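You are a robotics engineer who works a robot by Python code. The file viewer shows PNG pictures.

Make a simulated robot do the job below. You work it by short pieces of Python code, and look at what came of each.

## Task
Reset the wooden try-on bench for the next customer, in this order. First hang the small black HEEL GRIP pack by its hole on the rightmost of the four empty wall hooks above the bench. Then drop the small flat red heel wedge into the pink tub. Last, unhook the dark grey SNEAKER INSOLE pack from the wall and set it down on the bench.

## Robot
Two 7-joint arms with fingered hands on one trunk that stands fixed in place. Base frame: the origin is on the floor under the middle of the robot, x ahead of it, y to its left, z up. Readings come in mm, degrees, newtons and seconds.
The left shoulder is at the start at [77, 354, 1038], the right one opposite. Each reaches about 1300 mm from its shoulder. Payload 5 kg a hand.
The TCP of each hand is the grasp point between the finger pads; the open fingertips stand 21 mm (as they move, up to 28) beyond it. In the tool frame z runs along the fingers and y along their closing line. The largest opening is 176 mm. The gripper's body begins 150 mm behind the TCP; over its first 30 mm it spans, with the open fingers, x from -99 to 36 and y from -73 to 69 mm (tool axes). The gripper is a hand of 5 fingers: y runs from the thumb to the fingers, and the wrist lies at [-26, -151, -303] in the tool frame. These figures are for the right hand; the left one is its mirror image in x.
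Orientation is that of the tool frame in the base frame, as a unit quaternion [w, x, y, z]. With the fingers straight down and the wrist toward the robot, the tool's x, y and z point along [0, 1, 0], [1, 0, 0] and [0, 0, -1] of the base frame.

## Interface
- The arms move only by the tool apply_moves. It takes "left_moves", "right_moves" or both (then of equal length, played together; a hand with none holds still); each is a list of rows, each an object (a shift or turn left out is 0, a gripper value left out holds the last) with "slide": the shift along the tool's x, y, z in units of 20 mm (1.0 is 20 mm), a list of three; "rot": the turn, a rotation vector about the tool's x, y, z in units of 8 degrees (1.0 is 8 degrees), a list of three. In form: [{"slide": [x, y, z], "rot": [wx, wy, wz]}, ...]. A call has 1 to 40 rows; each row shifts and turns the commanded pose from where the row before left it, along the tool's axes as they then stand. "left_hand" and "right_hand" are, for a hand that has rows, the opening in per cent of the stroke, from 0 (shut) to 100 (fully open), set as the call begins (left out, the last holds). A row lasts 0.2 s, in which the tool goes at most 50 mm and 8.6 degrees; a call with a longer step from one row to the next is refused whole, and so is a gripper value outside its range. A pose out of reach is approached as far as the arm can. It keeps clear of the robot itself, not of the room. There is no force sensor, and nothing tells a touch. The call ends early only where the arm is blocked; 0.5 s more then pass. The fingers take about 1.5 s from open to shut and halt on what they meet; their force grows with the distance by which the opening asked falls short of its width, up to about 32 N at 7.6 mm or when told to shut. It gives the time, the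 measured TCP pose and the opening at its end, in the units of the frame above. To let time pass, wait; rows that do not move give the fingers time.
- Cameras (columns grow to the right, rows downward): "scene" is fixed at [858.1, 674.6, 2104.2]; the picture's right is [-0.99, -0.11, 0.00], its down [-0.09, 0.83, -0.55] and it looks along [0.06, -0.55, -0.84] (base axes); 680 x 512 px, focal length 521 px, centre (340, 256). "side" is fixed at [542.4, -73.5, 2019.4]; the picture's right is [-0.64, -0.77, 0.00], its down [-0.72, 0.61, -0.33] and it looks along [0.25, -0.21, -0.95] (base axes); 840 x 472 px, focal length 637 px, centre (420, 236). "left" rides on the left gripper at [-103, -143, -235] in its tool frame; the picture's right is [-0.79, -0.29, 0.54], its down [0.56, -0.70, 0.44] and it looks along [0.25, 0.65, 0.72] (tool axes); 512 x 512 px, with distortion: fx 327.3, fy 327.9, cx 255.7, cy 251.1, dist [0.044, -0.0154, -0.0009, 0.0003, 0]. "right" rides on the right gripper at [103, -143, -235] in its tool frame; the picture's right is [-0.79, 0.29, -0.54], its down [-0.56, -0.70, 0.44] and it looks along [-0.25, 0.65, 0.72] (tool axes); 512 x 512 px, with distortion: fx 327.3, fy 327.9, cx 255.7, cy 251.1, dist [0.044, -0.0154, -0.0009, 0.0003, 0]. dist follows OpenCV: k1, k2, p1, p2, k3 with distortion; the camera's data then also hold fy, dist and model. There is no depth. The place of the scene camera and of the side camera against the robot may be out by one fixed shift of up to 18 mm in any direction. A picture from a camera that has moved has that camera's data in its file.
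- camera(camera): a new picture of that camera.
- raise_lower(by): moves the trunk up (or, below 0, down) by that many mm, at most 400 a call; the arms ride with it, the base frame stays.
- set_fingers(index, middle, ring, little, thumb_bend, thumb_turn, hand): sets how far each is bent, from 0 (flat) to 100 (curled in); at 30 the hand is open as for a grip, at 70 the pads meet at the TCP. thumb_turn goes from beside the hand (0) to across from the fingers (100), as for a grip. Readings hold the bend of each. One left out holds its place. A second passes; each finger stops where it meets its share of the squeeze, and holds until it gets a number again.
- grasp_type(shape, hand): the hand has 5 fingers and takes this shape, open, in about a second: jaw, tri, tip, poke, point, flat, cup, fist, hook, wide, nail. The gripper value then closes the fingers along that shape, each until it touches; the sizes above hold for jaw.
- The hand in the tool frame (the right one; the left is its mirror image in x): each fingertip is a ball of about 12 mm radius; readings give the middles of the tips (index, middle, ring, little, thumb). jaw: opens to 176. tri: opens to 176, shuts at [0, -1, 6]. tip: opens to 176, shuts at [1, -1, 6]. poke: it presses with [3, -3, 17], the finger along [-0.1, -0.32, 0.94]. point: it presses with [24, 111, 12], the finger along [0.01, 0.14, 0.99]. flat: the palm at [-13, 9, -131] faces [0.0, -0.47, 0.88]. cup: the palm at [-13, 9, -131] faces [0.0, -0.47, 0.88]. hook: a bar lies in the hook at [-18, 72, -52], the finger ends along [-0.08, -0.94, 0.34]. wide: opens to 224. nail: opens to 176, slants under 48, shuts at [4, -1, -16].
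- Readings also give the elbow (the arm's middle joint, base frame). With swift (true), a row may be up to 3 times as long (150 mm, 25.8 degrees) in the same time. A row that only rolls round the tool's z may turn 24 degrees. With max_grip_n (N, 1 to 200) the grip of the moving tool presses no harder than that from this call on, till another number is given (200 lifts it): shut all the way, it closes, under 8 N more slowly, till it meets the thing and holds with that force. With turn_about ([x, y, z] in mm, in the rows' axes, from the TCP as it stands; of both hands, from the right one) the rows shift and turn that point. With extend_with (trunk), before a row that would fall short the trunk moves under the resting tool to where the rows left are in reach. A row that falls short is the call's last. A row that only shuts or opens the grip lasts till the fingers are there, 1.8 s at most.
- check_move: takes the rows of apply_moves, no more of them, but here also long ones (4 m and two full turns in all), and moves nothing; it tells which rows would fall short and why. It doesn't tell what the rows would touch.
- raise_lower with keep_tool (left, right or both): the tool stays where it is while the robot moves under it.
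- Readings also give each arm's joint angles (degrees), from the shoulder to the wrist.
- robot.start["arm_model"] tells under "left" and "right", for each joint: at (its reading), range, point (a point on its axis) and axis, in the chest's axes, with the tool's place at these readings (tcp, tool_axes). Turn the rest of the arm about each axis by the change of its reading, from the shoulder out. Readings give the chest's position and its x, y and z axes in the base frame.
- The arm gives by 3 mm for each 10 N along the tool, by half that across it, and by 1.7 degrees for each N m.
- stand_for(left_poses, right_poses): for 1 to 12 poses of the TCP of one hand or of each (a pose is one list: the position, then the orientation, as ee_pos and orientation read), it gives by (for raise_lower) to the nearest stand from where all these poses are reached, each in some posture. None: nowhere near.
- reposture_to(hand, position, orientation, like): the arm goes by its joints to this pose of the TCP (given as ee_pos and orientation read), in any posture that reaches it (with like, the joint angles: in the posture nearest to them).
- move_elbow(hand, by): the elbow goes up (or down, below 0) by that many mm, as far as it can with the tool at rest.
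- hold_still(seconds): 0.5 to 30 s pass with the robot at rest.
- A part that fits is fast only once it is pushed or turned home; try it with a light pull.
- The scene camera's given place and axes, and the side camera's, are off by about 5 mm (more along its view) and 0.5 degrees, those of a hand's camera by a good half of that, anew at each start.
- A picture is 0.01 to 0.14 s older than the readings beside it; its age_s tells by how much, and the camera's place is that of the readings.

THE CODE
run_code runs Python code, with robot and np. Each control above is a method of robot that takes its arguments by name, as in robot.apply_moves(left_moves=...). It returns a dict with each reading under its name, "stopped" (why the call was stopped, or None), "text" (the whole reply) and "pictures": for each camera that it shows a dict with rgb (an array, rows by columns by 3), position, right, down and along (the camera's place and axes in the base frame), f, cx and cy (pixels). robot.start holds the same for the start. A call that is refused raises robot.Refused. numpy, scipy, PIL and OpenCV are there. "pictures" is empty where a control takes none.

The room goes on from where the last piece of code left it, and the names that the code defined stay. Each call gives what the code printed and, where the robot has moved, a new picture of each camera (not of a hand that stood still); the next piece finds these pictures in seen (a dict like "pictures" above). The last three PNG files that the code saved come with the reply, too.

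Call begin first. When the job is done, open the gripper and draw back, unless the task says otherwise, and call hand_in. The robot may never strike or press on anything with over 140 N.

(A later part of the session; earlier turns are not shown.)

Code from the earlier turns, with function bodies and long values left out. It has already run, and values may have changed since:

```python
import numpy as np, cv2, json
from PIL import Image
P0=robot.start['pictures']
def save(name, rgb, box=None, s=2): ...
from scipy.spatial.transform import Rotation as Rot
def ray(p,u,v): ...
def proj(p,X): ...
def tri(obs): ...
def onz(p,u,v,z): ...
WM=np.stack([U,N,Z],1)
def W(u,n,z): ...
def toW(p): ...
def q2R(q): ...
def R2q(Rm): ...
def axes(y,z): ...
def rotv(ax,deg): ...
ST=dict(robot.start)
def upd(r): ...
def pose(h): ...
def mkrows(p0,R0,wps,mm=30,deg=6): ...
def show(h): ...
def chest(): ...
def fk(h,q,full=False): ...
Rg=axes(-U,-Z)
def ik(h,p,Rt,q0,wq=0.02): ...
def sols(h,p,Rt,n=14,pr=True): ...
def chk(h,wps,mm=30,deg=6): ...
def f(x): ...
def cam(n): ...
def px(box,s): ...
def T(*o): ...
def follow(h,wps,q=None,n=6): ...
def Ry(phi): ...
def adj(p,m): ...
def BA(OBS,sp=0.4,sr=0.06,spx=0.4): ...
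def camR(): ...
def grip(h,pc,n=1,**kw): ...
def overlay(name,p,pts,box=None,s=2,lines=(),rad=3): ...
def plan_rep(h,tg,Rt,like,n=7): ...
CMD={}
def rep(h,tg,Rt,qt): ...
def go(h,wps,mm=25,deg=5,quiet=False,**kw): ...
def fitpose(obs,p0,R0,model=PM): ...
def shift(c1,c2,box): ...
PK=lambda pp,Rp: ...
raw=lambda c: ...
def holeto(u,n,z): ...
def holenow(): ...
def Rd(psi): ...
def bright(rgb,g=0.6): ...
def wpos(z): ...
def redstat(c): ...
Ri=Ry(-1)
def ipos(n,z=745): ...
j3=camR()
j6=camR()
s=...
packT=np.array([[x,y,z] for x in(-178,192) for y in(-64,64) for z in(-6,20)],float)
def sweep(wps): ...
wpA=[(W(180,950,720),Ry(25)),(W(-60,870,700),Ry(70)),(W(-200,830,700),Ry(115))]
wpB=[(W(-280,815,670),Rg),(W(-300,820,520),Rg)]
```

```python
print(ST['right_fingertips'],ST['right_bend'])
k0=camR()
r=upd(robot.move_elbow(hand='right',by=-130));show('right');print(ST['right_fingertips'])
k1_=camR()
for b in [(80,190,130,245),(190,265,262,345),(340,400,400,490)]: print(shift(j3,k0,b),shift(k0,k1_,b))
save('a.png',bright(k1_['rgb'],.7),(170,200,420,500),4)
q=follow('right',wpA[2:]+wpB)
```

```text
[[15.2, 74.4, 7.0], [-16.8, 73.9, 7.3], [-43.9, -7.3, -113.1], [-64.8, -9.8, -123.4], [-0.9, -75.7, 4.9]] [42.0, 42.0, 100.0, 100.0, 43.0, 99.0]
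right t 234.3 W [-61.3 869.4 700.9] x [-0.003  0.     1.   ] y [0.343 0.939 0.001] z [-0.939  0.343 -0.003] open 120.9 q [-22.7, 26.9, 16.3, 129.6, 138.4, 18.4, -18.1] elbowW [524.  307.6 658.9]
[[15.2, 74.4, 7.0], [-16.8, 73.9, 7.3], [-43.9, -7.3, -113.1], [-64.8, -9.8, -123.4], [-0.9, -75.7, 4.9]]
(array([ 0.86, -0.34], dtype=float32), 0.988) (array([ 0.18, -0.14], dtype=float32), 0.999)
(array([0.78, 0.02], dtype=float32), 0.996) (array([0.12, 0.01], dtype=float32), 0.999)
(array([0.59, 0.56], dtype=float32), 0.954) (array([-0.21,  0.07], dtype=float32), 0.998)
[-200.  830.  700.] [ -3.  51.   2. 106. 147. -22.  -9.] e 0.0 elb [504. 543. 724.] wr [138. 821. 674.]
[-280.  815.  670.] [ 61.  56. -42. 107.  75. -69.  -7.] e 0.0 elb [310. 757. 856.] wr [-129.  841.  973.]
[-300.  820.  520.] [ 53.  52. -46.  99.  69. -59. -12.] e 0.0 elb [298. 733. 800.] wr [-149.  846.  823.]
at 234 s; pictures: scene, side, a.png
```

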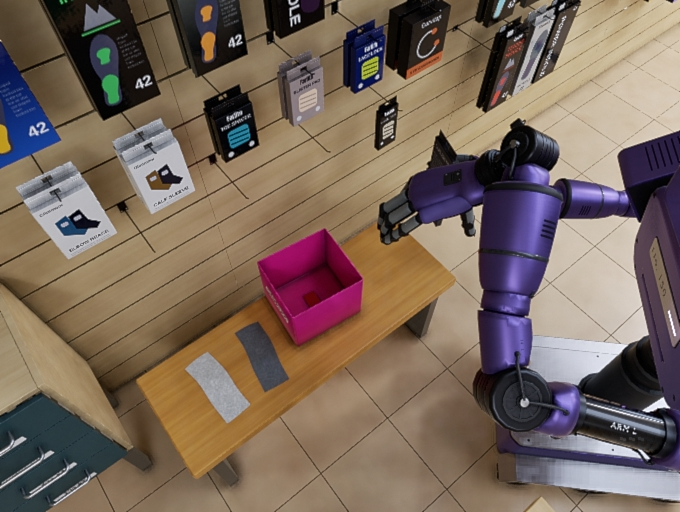

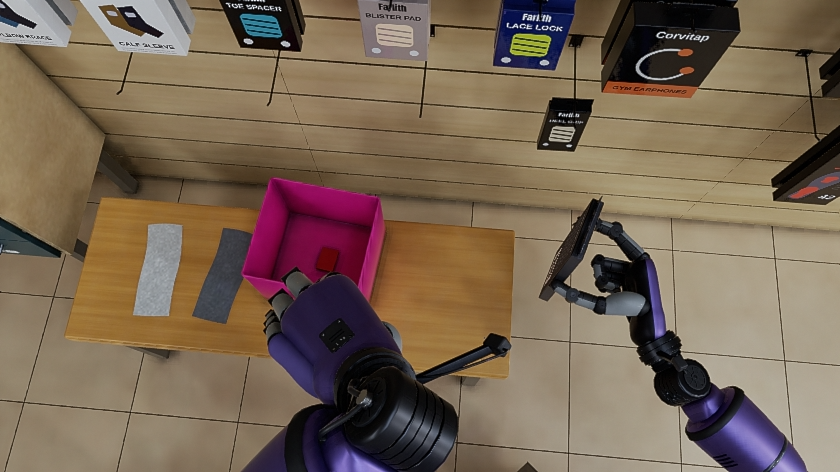

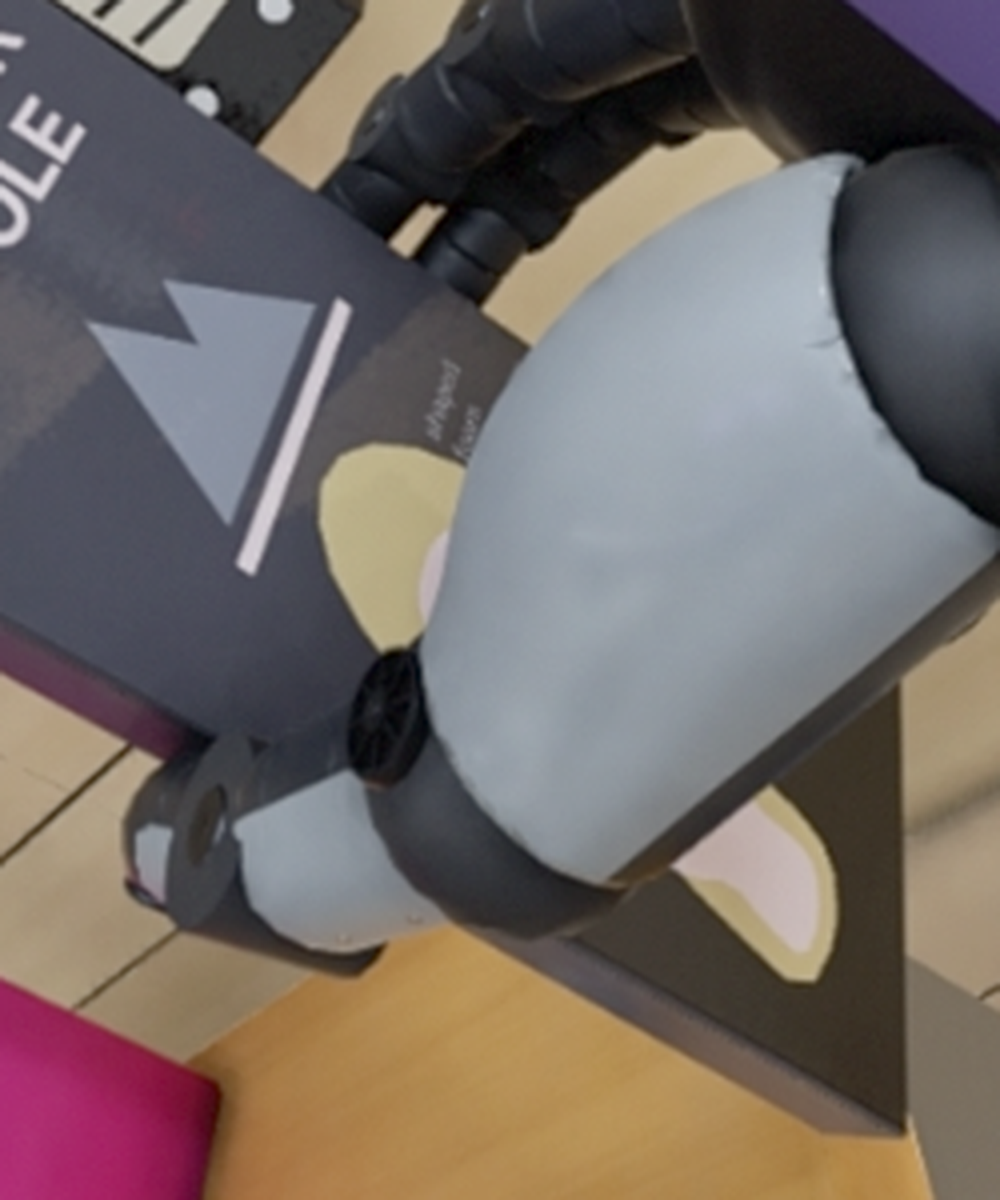

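```python
wp=[(W(-240,830,690),Ry(105)),(W(-290,815,650),Rg)]
sweep(wp)
r=chk('right',wp,mm=30,deg=6)
if 'every row' in r['text']:
    go('right',wp[:1],mm=15,deg=3);print(shift(j3,camR(),(190,265,262,345)))
    go('right',wp[1:],mm=15,deg=3);k2_=camR()
    for b in [(80,190,130,245),(190,265,262,345),(340,400,400,490)]: print(shift(j3,k2_,b))
```

```text
to [-240.  830.  690.] pack min [-276.  763.  512.] max [-32. 937. 892.]
  to [-290.  815.  650.] pack min [-385.  617.  498.] max [-164. 1002.  882.]
26 rows: every row is in reach
right t 237.4 W [-240.1  829.8  689.5] x [-0.001 -0.004  1.   ] y [-0.255  0.967  0.004] z [-0.967 -0.255 -0.002] open 120.7 q [-3.0, 46.8, -1.0, 113.5, 143.9, -5.3, -10.3] elbowW [496.7 522.2 699.6]
  err W [0.1 0.2 0.5] deg 0.31
(array([ 0.88, -0.23], dtype=float32), 0.992)
right t 245.6 W [-291.2  815.9  649.6] x [ 0.001 -1.     0.003] y [-1.    -0.001  0.001] z [-0.001 -0.003 -1.   ] open 121.9 q [64.0, 58.4, -48.6, 107.8, 76.0, -64.4, -5.0] elbowW [318.9 761.4 878.1]
  err W [ 1.2 -0.9  0.4] deg 0.18
(array([ 0.22, -1.73], dtype=float32), 0.994)
(array([-0.52, -0.69], dtype=float32), 0.988)
(array([-1.52,  0.16], dtype=float32), 0.938)
at 246 s; pictures: scene, right, side
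```

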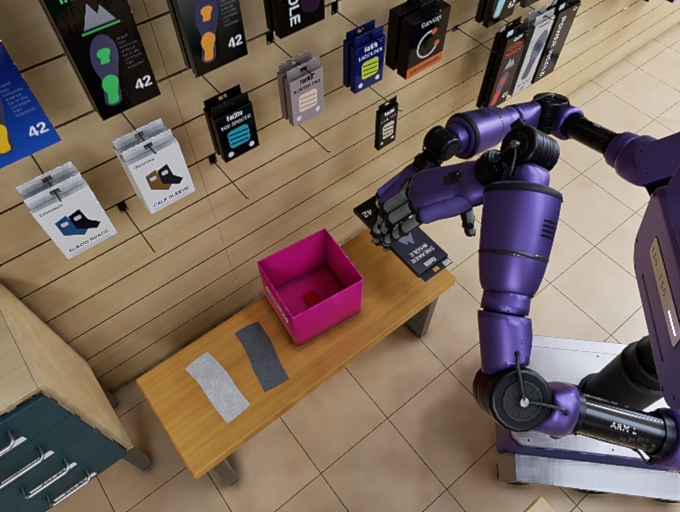

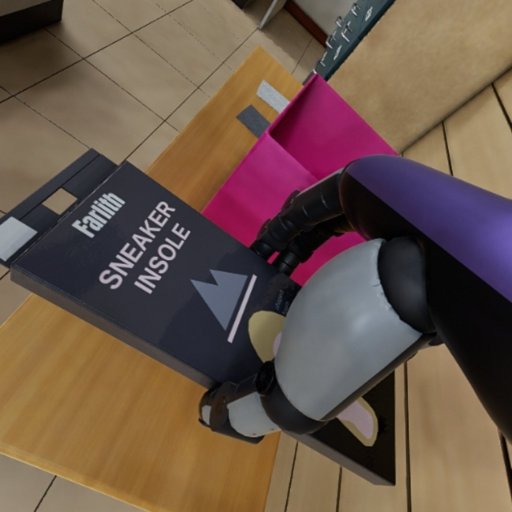

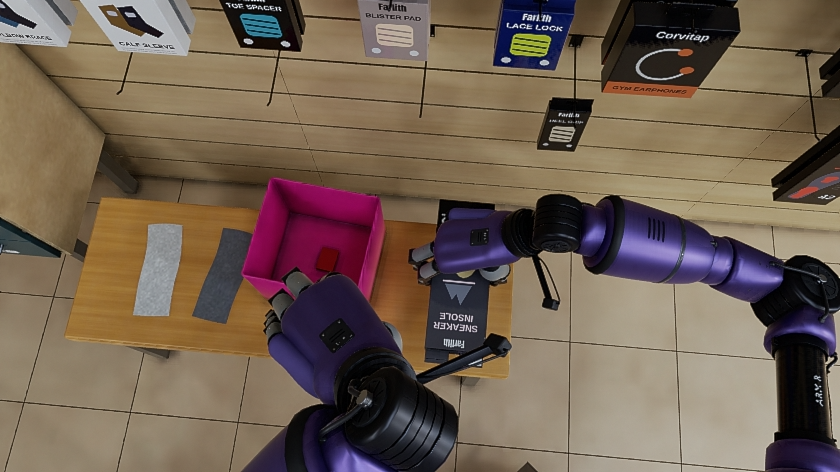

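```python
go('right',[(W(-310,821,560),Rg),(W(-310,821,490),Rg)],mm=15)
k3=camR()
for z in (480,476,474,472,470.5,469):
    go('right',[(W(-310,821,z),Rg)],mm=4,quiet=True);p,Rc=pose('right');kk=camR()
    ss=[shift(k3,kk,b)[0] for b in [(80,190,130,245),(190,265,262,345),(345,410,385,455)]]
    print(z,toW(p),np.degrees(Rot.from_matrix(Rg.T@Rc).as_rotvec()).round(2),ss)
    if p[2]-z>1.6 or np.linalg.norm(ss[1])>0.5: break
save('a.png',cam('side')['rgb'],(370,200,550,400),5)
```

```text
right t 248.5 W [-311.2  821.   490. ] x [-0.    -1.     0.006] y [-1.     0.    -0.002] z [ 0.002 -0.006 -1.   ] open 121.9 q [56.5, 53.2, -53.9, 98.7, 69.9, -53.0, -10.3] elbowW [297.6 741.8 815.7]
  err W [ 1.2 -0.   0. ] deg 0.34
480 [-310.2  821.3  480.2] [0.09 0.21 0.03] [array([ 0.21, -0.34], dtype=float32), array([-0.05, -0.09], dtype=float32), array([-0.16,  0.34], dtype=float32)]
476 [-309.9  821.   476.6] [0.09 0.21 0.03] [array([0.11, 0.17], dtype=float32), array([0.11, 0.07], dtype=float32), array([ 0.1 , -0.01], dtype=float32)]
474 [-311.1  821.7  472.6] [0.13 0.32 0.03] [array([0.12, 0.17], dtype=float32), array([0.11, 0.08], dtype=float32), array([ 0.08, -0.01], dtype=float32)]
472 [-309.2  821.9  471.3] [0.13 0.32 0.03] [array([0.1 , 0.19], dtype=float32), array([0.11, 0.06], dtype=float32), array([ 0.1, -0. ], dtype=float32)]
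470.5 [-309.2  821.7  471. ] [0.09 0.21 0.03] [array([0.1 , 0.19], dtype=float32), array([0.11, 0.05], dtype=float32), array([ 0.1 , -0.02], dtype=float32)]
469 [-309.5  822.3  473. ] [-0.38  0.28 -0.08] [array([-0.45,  1.02], dtype=float32), array([-0.15,  0.37], dtype=float32), array([1.06, 0.34], dtype=float32)]
at 252 s; pictures: scene, right, side, a.png
```

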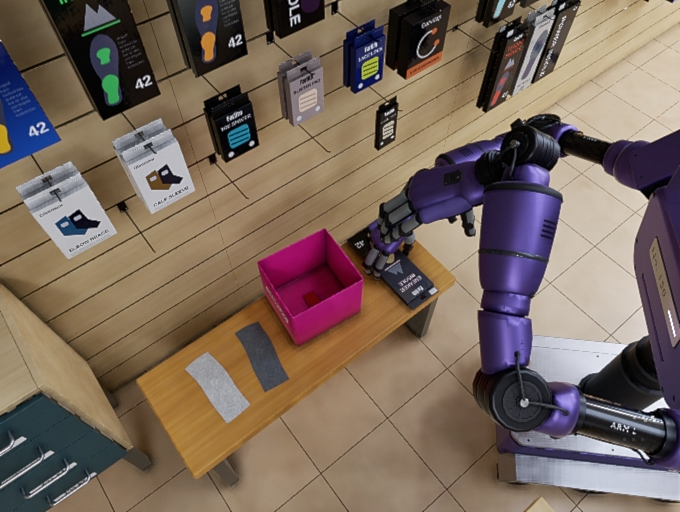

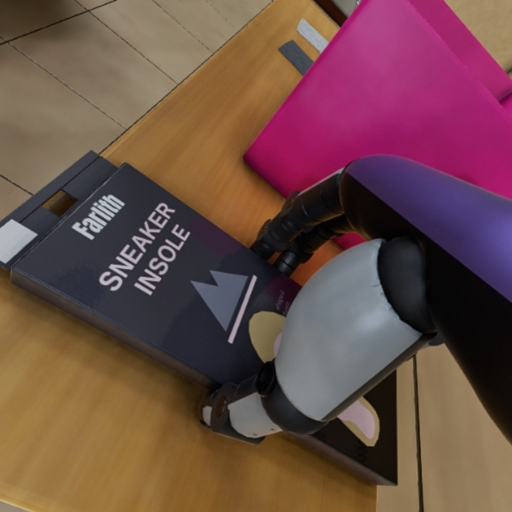

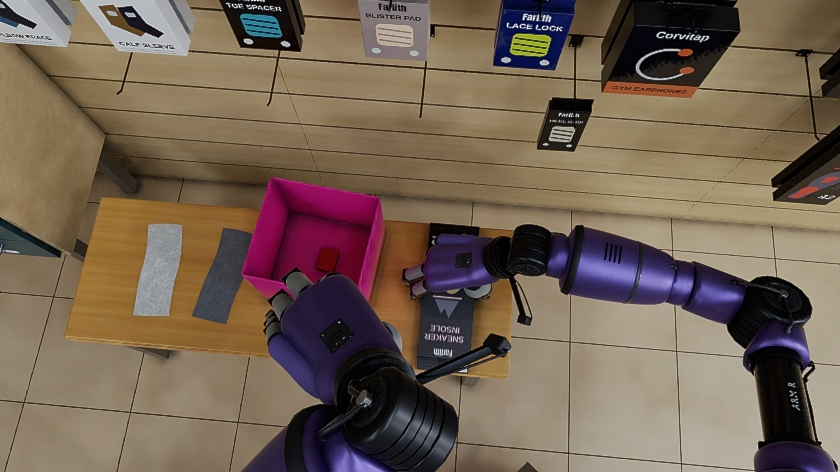

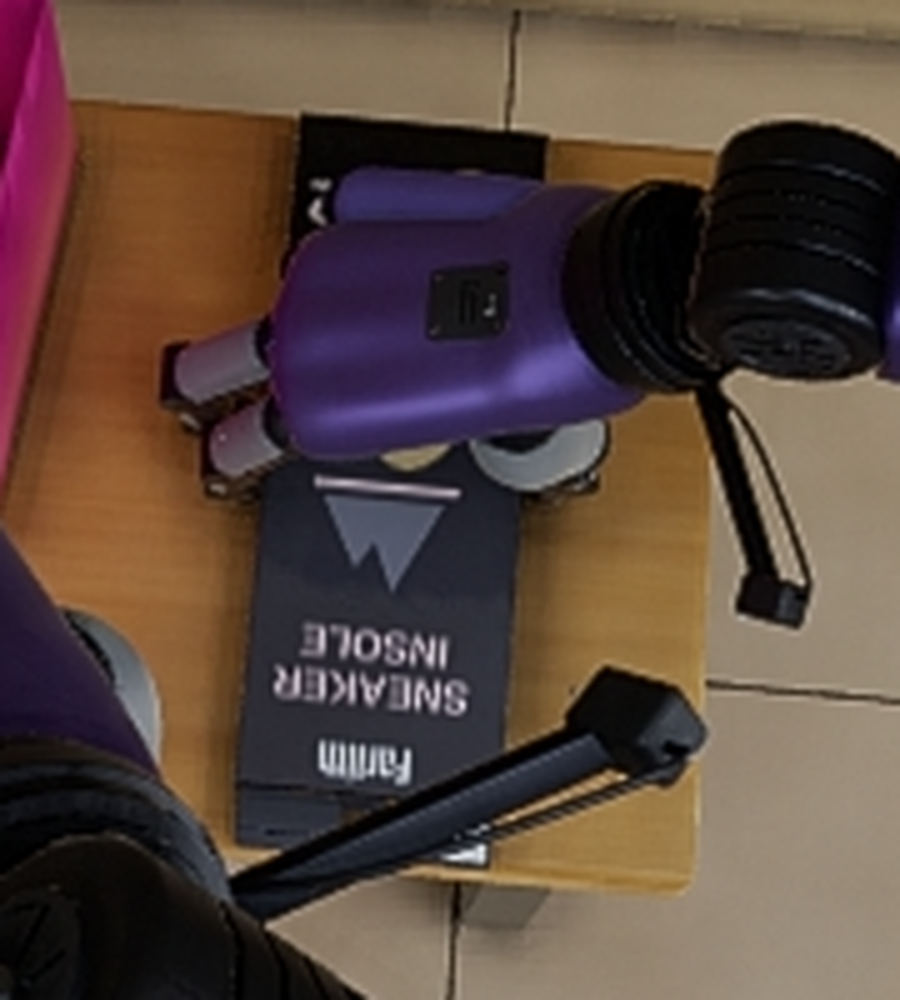

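```python
go('right',[(W(-310,821,471.5),Rg)],mm=3)
grip('right',88,n=3)
go('right',[(W(-310,821,540),Rg)],mm=12)
wp=[(W(-150,790,700),Rg),(W(-20,760,760),Rg)]
r=chk('right',wp)
if 'every row' in r['text']: go('right',wp)
grip('right',100,n=2)
r=upd(robot.hold_still(seconds=3))
fs,fd=cam('scene'),cam('side')
save('a.png',fd['rgb'],(220,70,640,400),3)
d=np.abs(fs['rgb'].astype(int)-P0['scene']['rgb'].astype(int)).sum(2)
Image.fromarray(np.clip(d*2,0,255).astype(np.uint8)).resize((1360,1024)).save('b.png')
save('c.png',fs['rgb'],(330,0,620,180),4.5)
```

```text
right t 252.5 W [-309.   822.2  473.2] x [ 0.001 -1.    -0.   ] y [-1.    -0.001  0.004] z [-0.004  0.    -1.   ] open 122.1 q [55.1, 53.0, -54.0, 97.9, 69.2, -51.2, -11.1] elbowW [300.2 738.7 810.2]
  err W [-1.  -1.2 -1.7] deg 0.27
open 152.5 [[14.9, 89.5, 7.0], [-14.9, 89.8, 7.6], [-42.6, -13.0, -98.4], [-63.3, -15.1, -108.0], [-0.5, -90.9, 5.0]] [35.0, 35.0, 95.0, 96.0, 36.0, 98.0]
right t 256.5 W [-310.3  822.2  541. ] x [-0.    -1.     0.004] y [-1.  0.  0.] z [-0.    -0.004 -1.   ] open 152.5 q [58.6, 54.4, -52.0, 101.6, 71.1, -56.9, -8.5] elbowW [299.6 748.9 832.7]
  err W [ 0.3 -1.2 -1. ] deg 0.26
13 rows: every row is in reach
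right t 260.7 W [-21.5 762.  762. ] x [-0.003 -1.     0.004] y [-1.     0.003  0.   ] z [-0.    -0.004 -1.   ] open 152.5 q [57.9, 102.6, -46.3, 129.4, 108.4, -47.7, -20.2] elbowW [ 573.   622.1 1116. ]
  err W [ 1.5 -2.  -2. ] deg 0.31
open 169.2 [[14.4, 100.1, 5.5], [-14.8, 101.4, 7.2], [-43.4, -12.7, -96.9], [-63.3, -15.1, -108.0], [-0.9, -100.8, 3.9]] [30.0, 30.0, 95.0, 96.0, 31.0, 97.0]
at 270 s; pictures: scene, right, side, a.png, b.png, c.png
```

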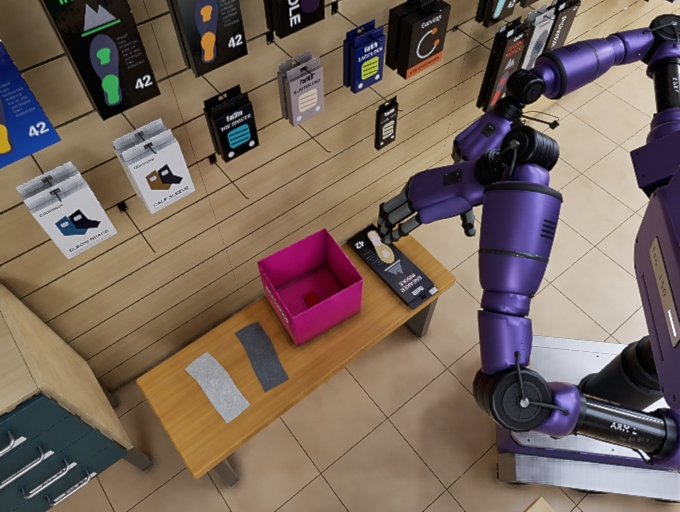

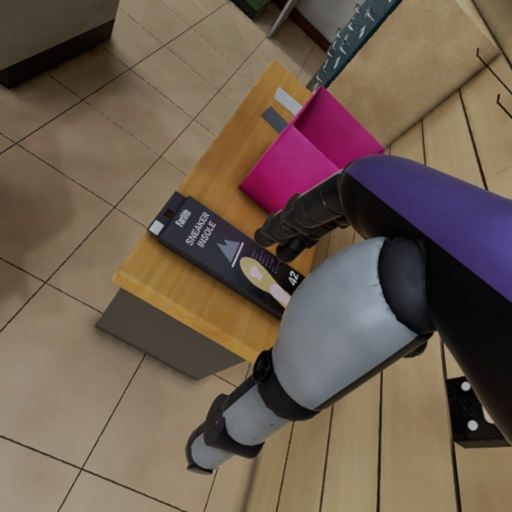

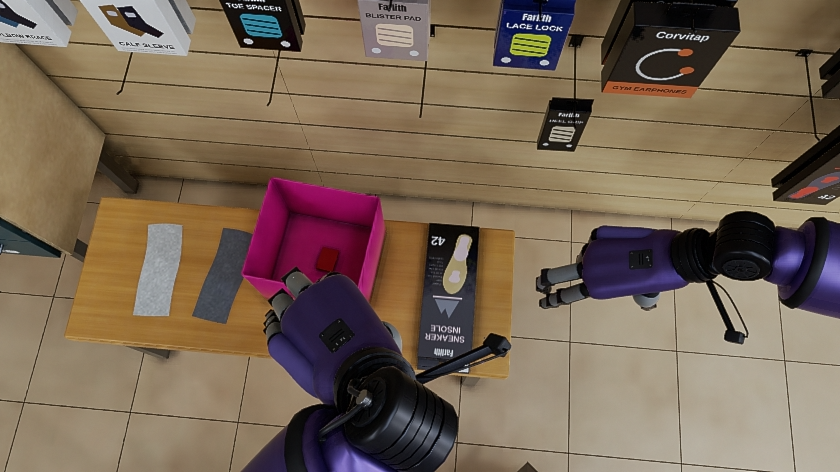

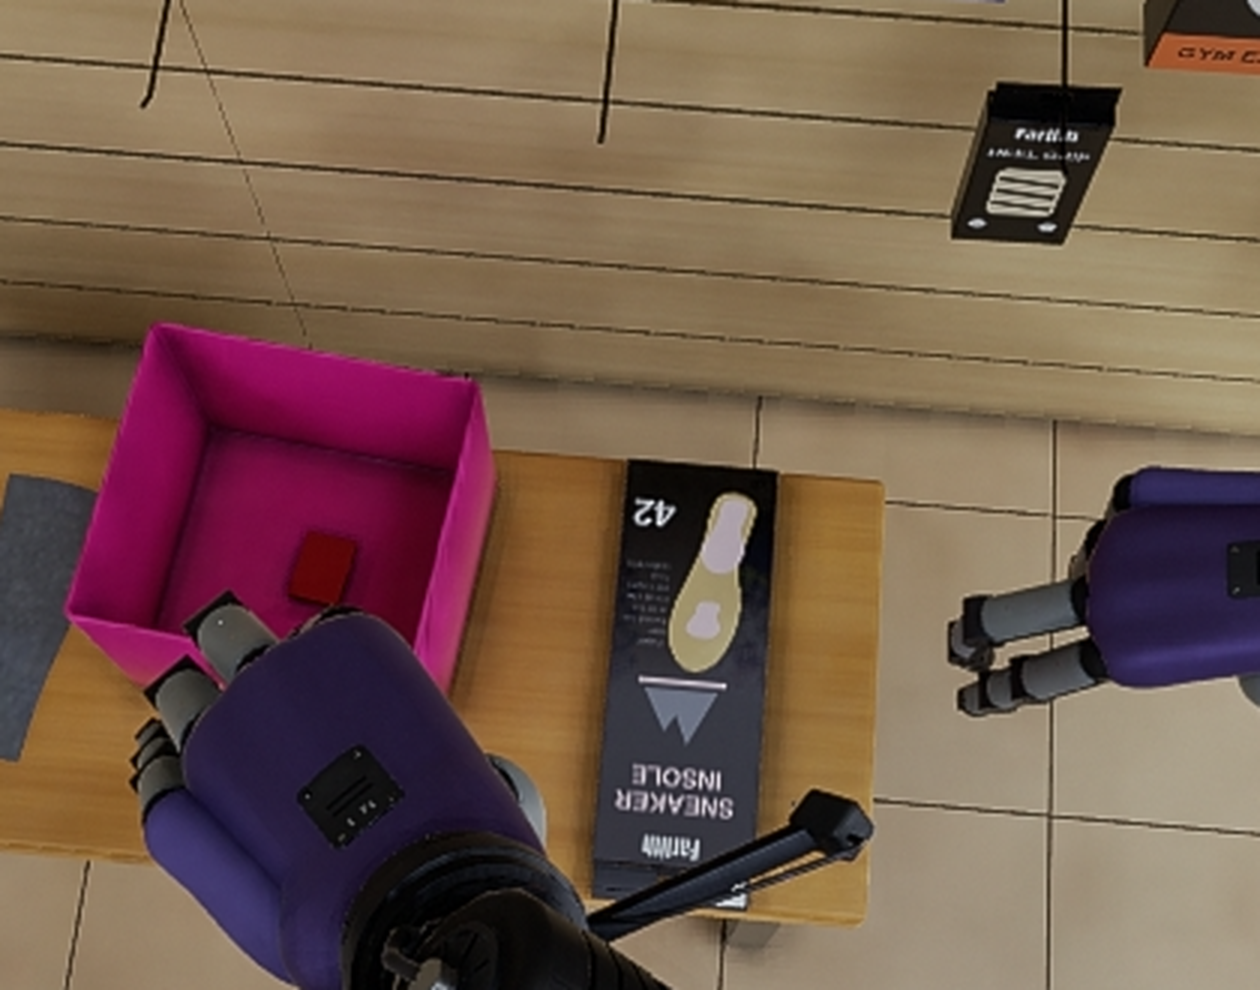

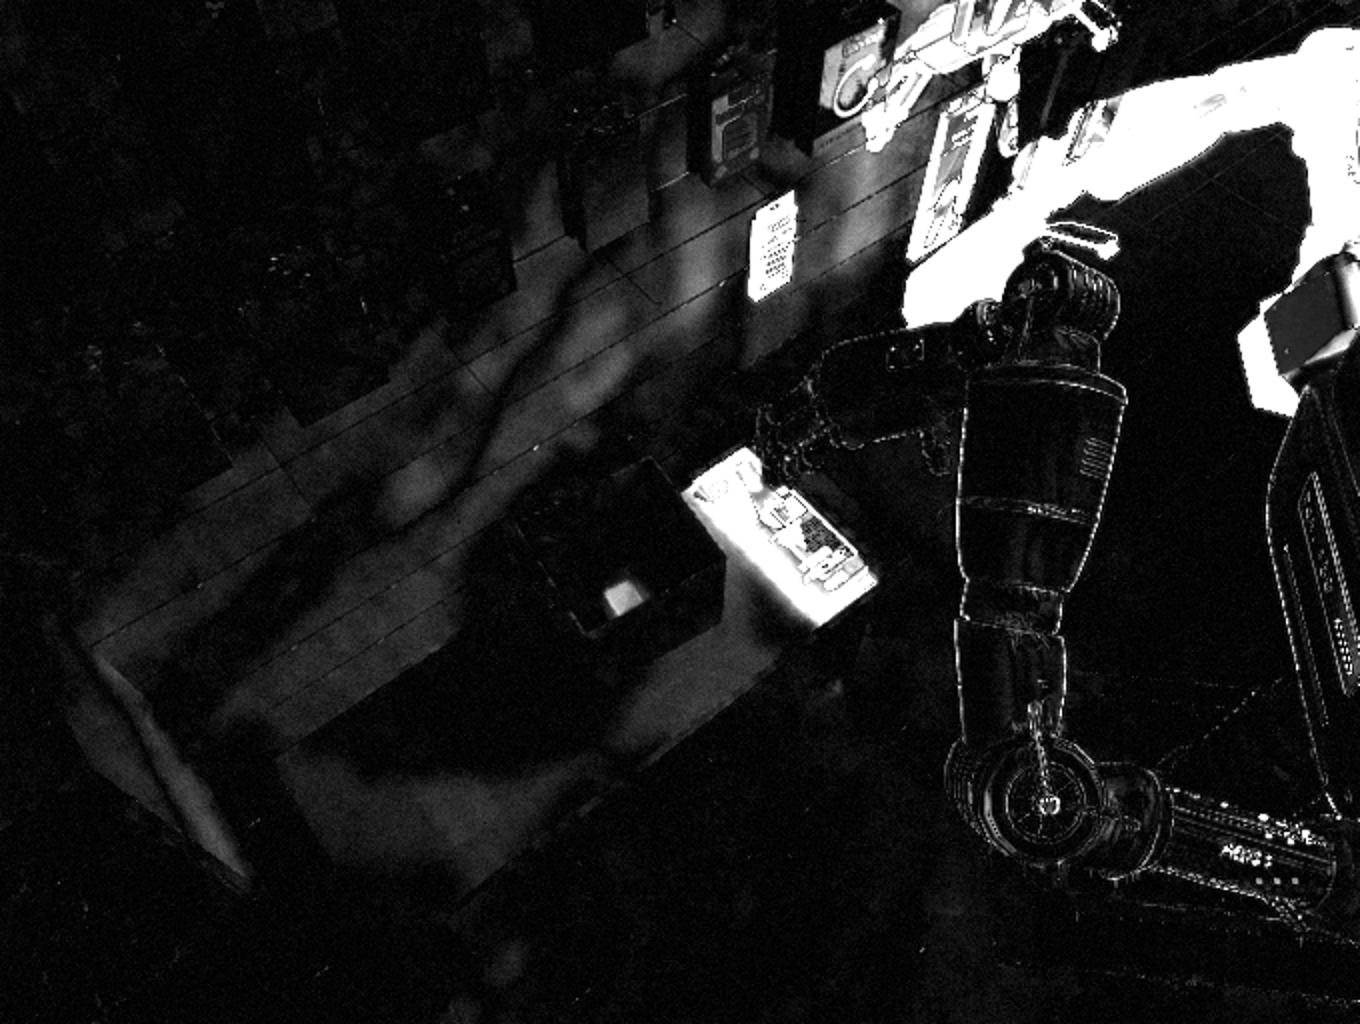

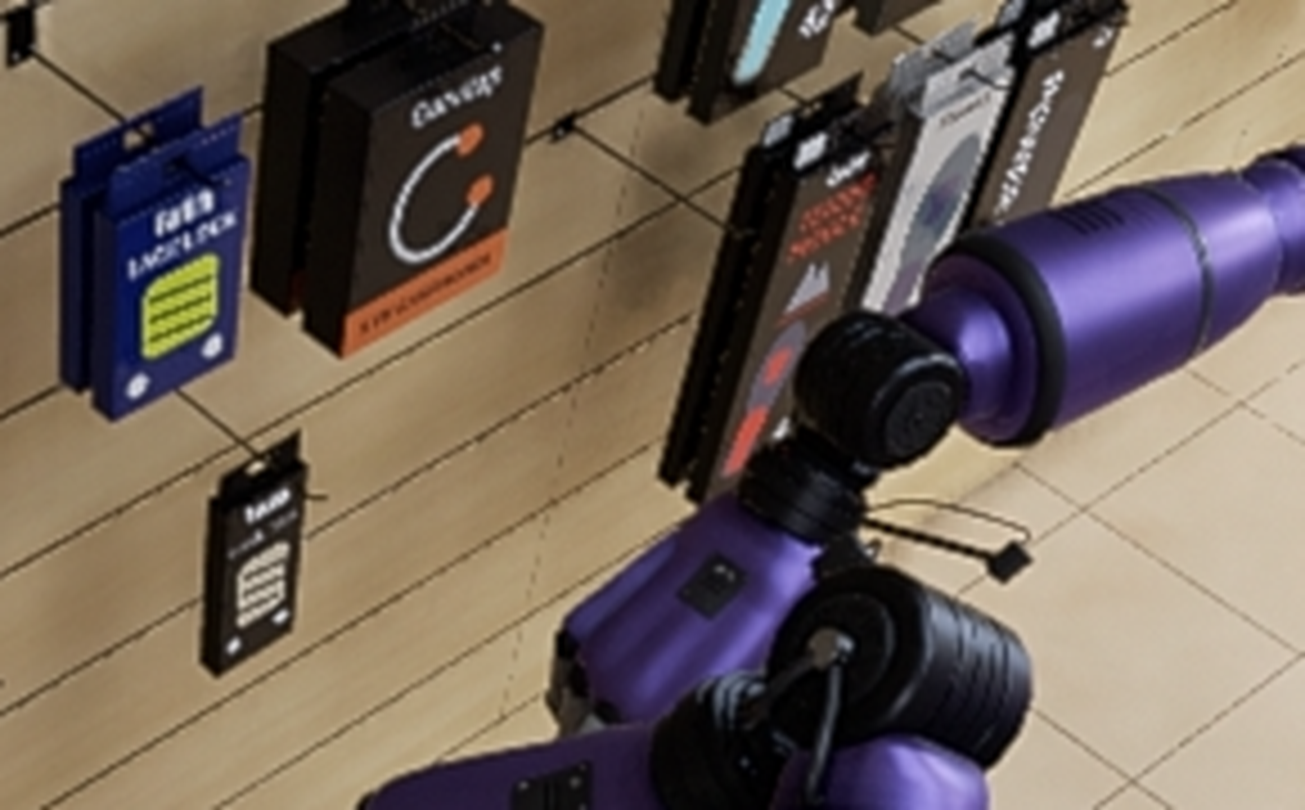

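Request:
hand_in()

```text
Handed in.
```

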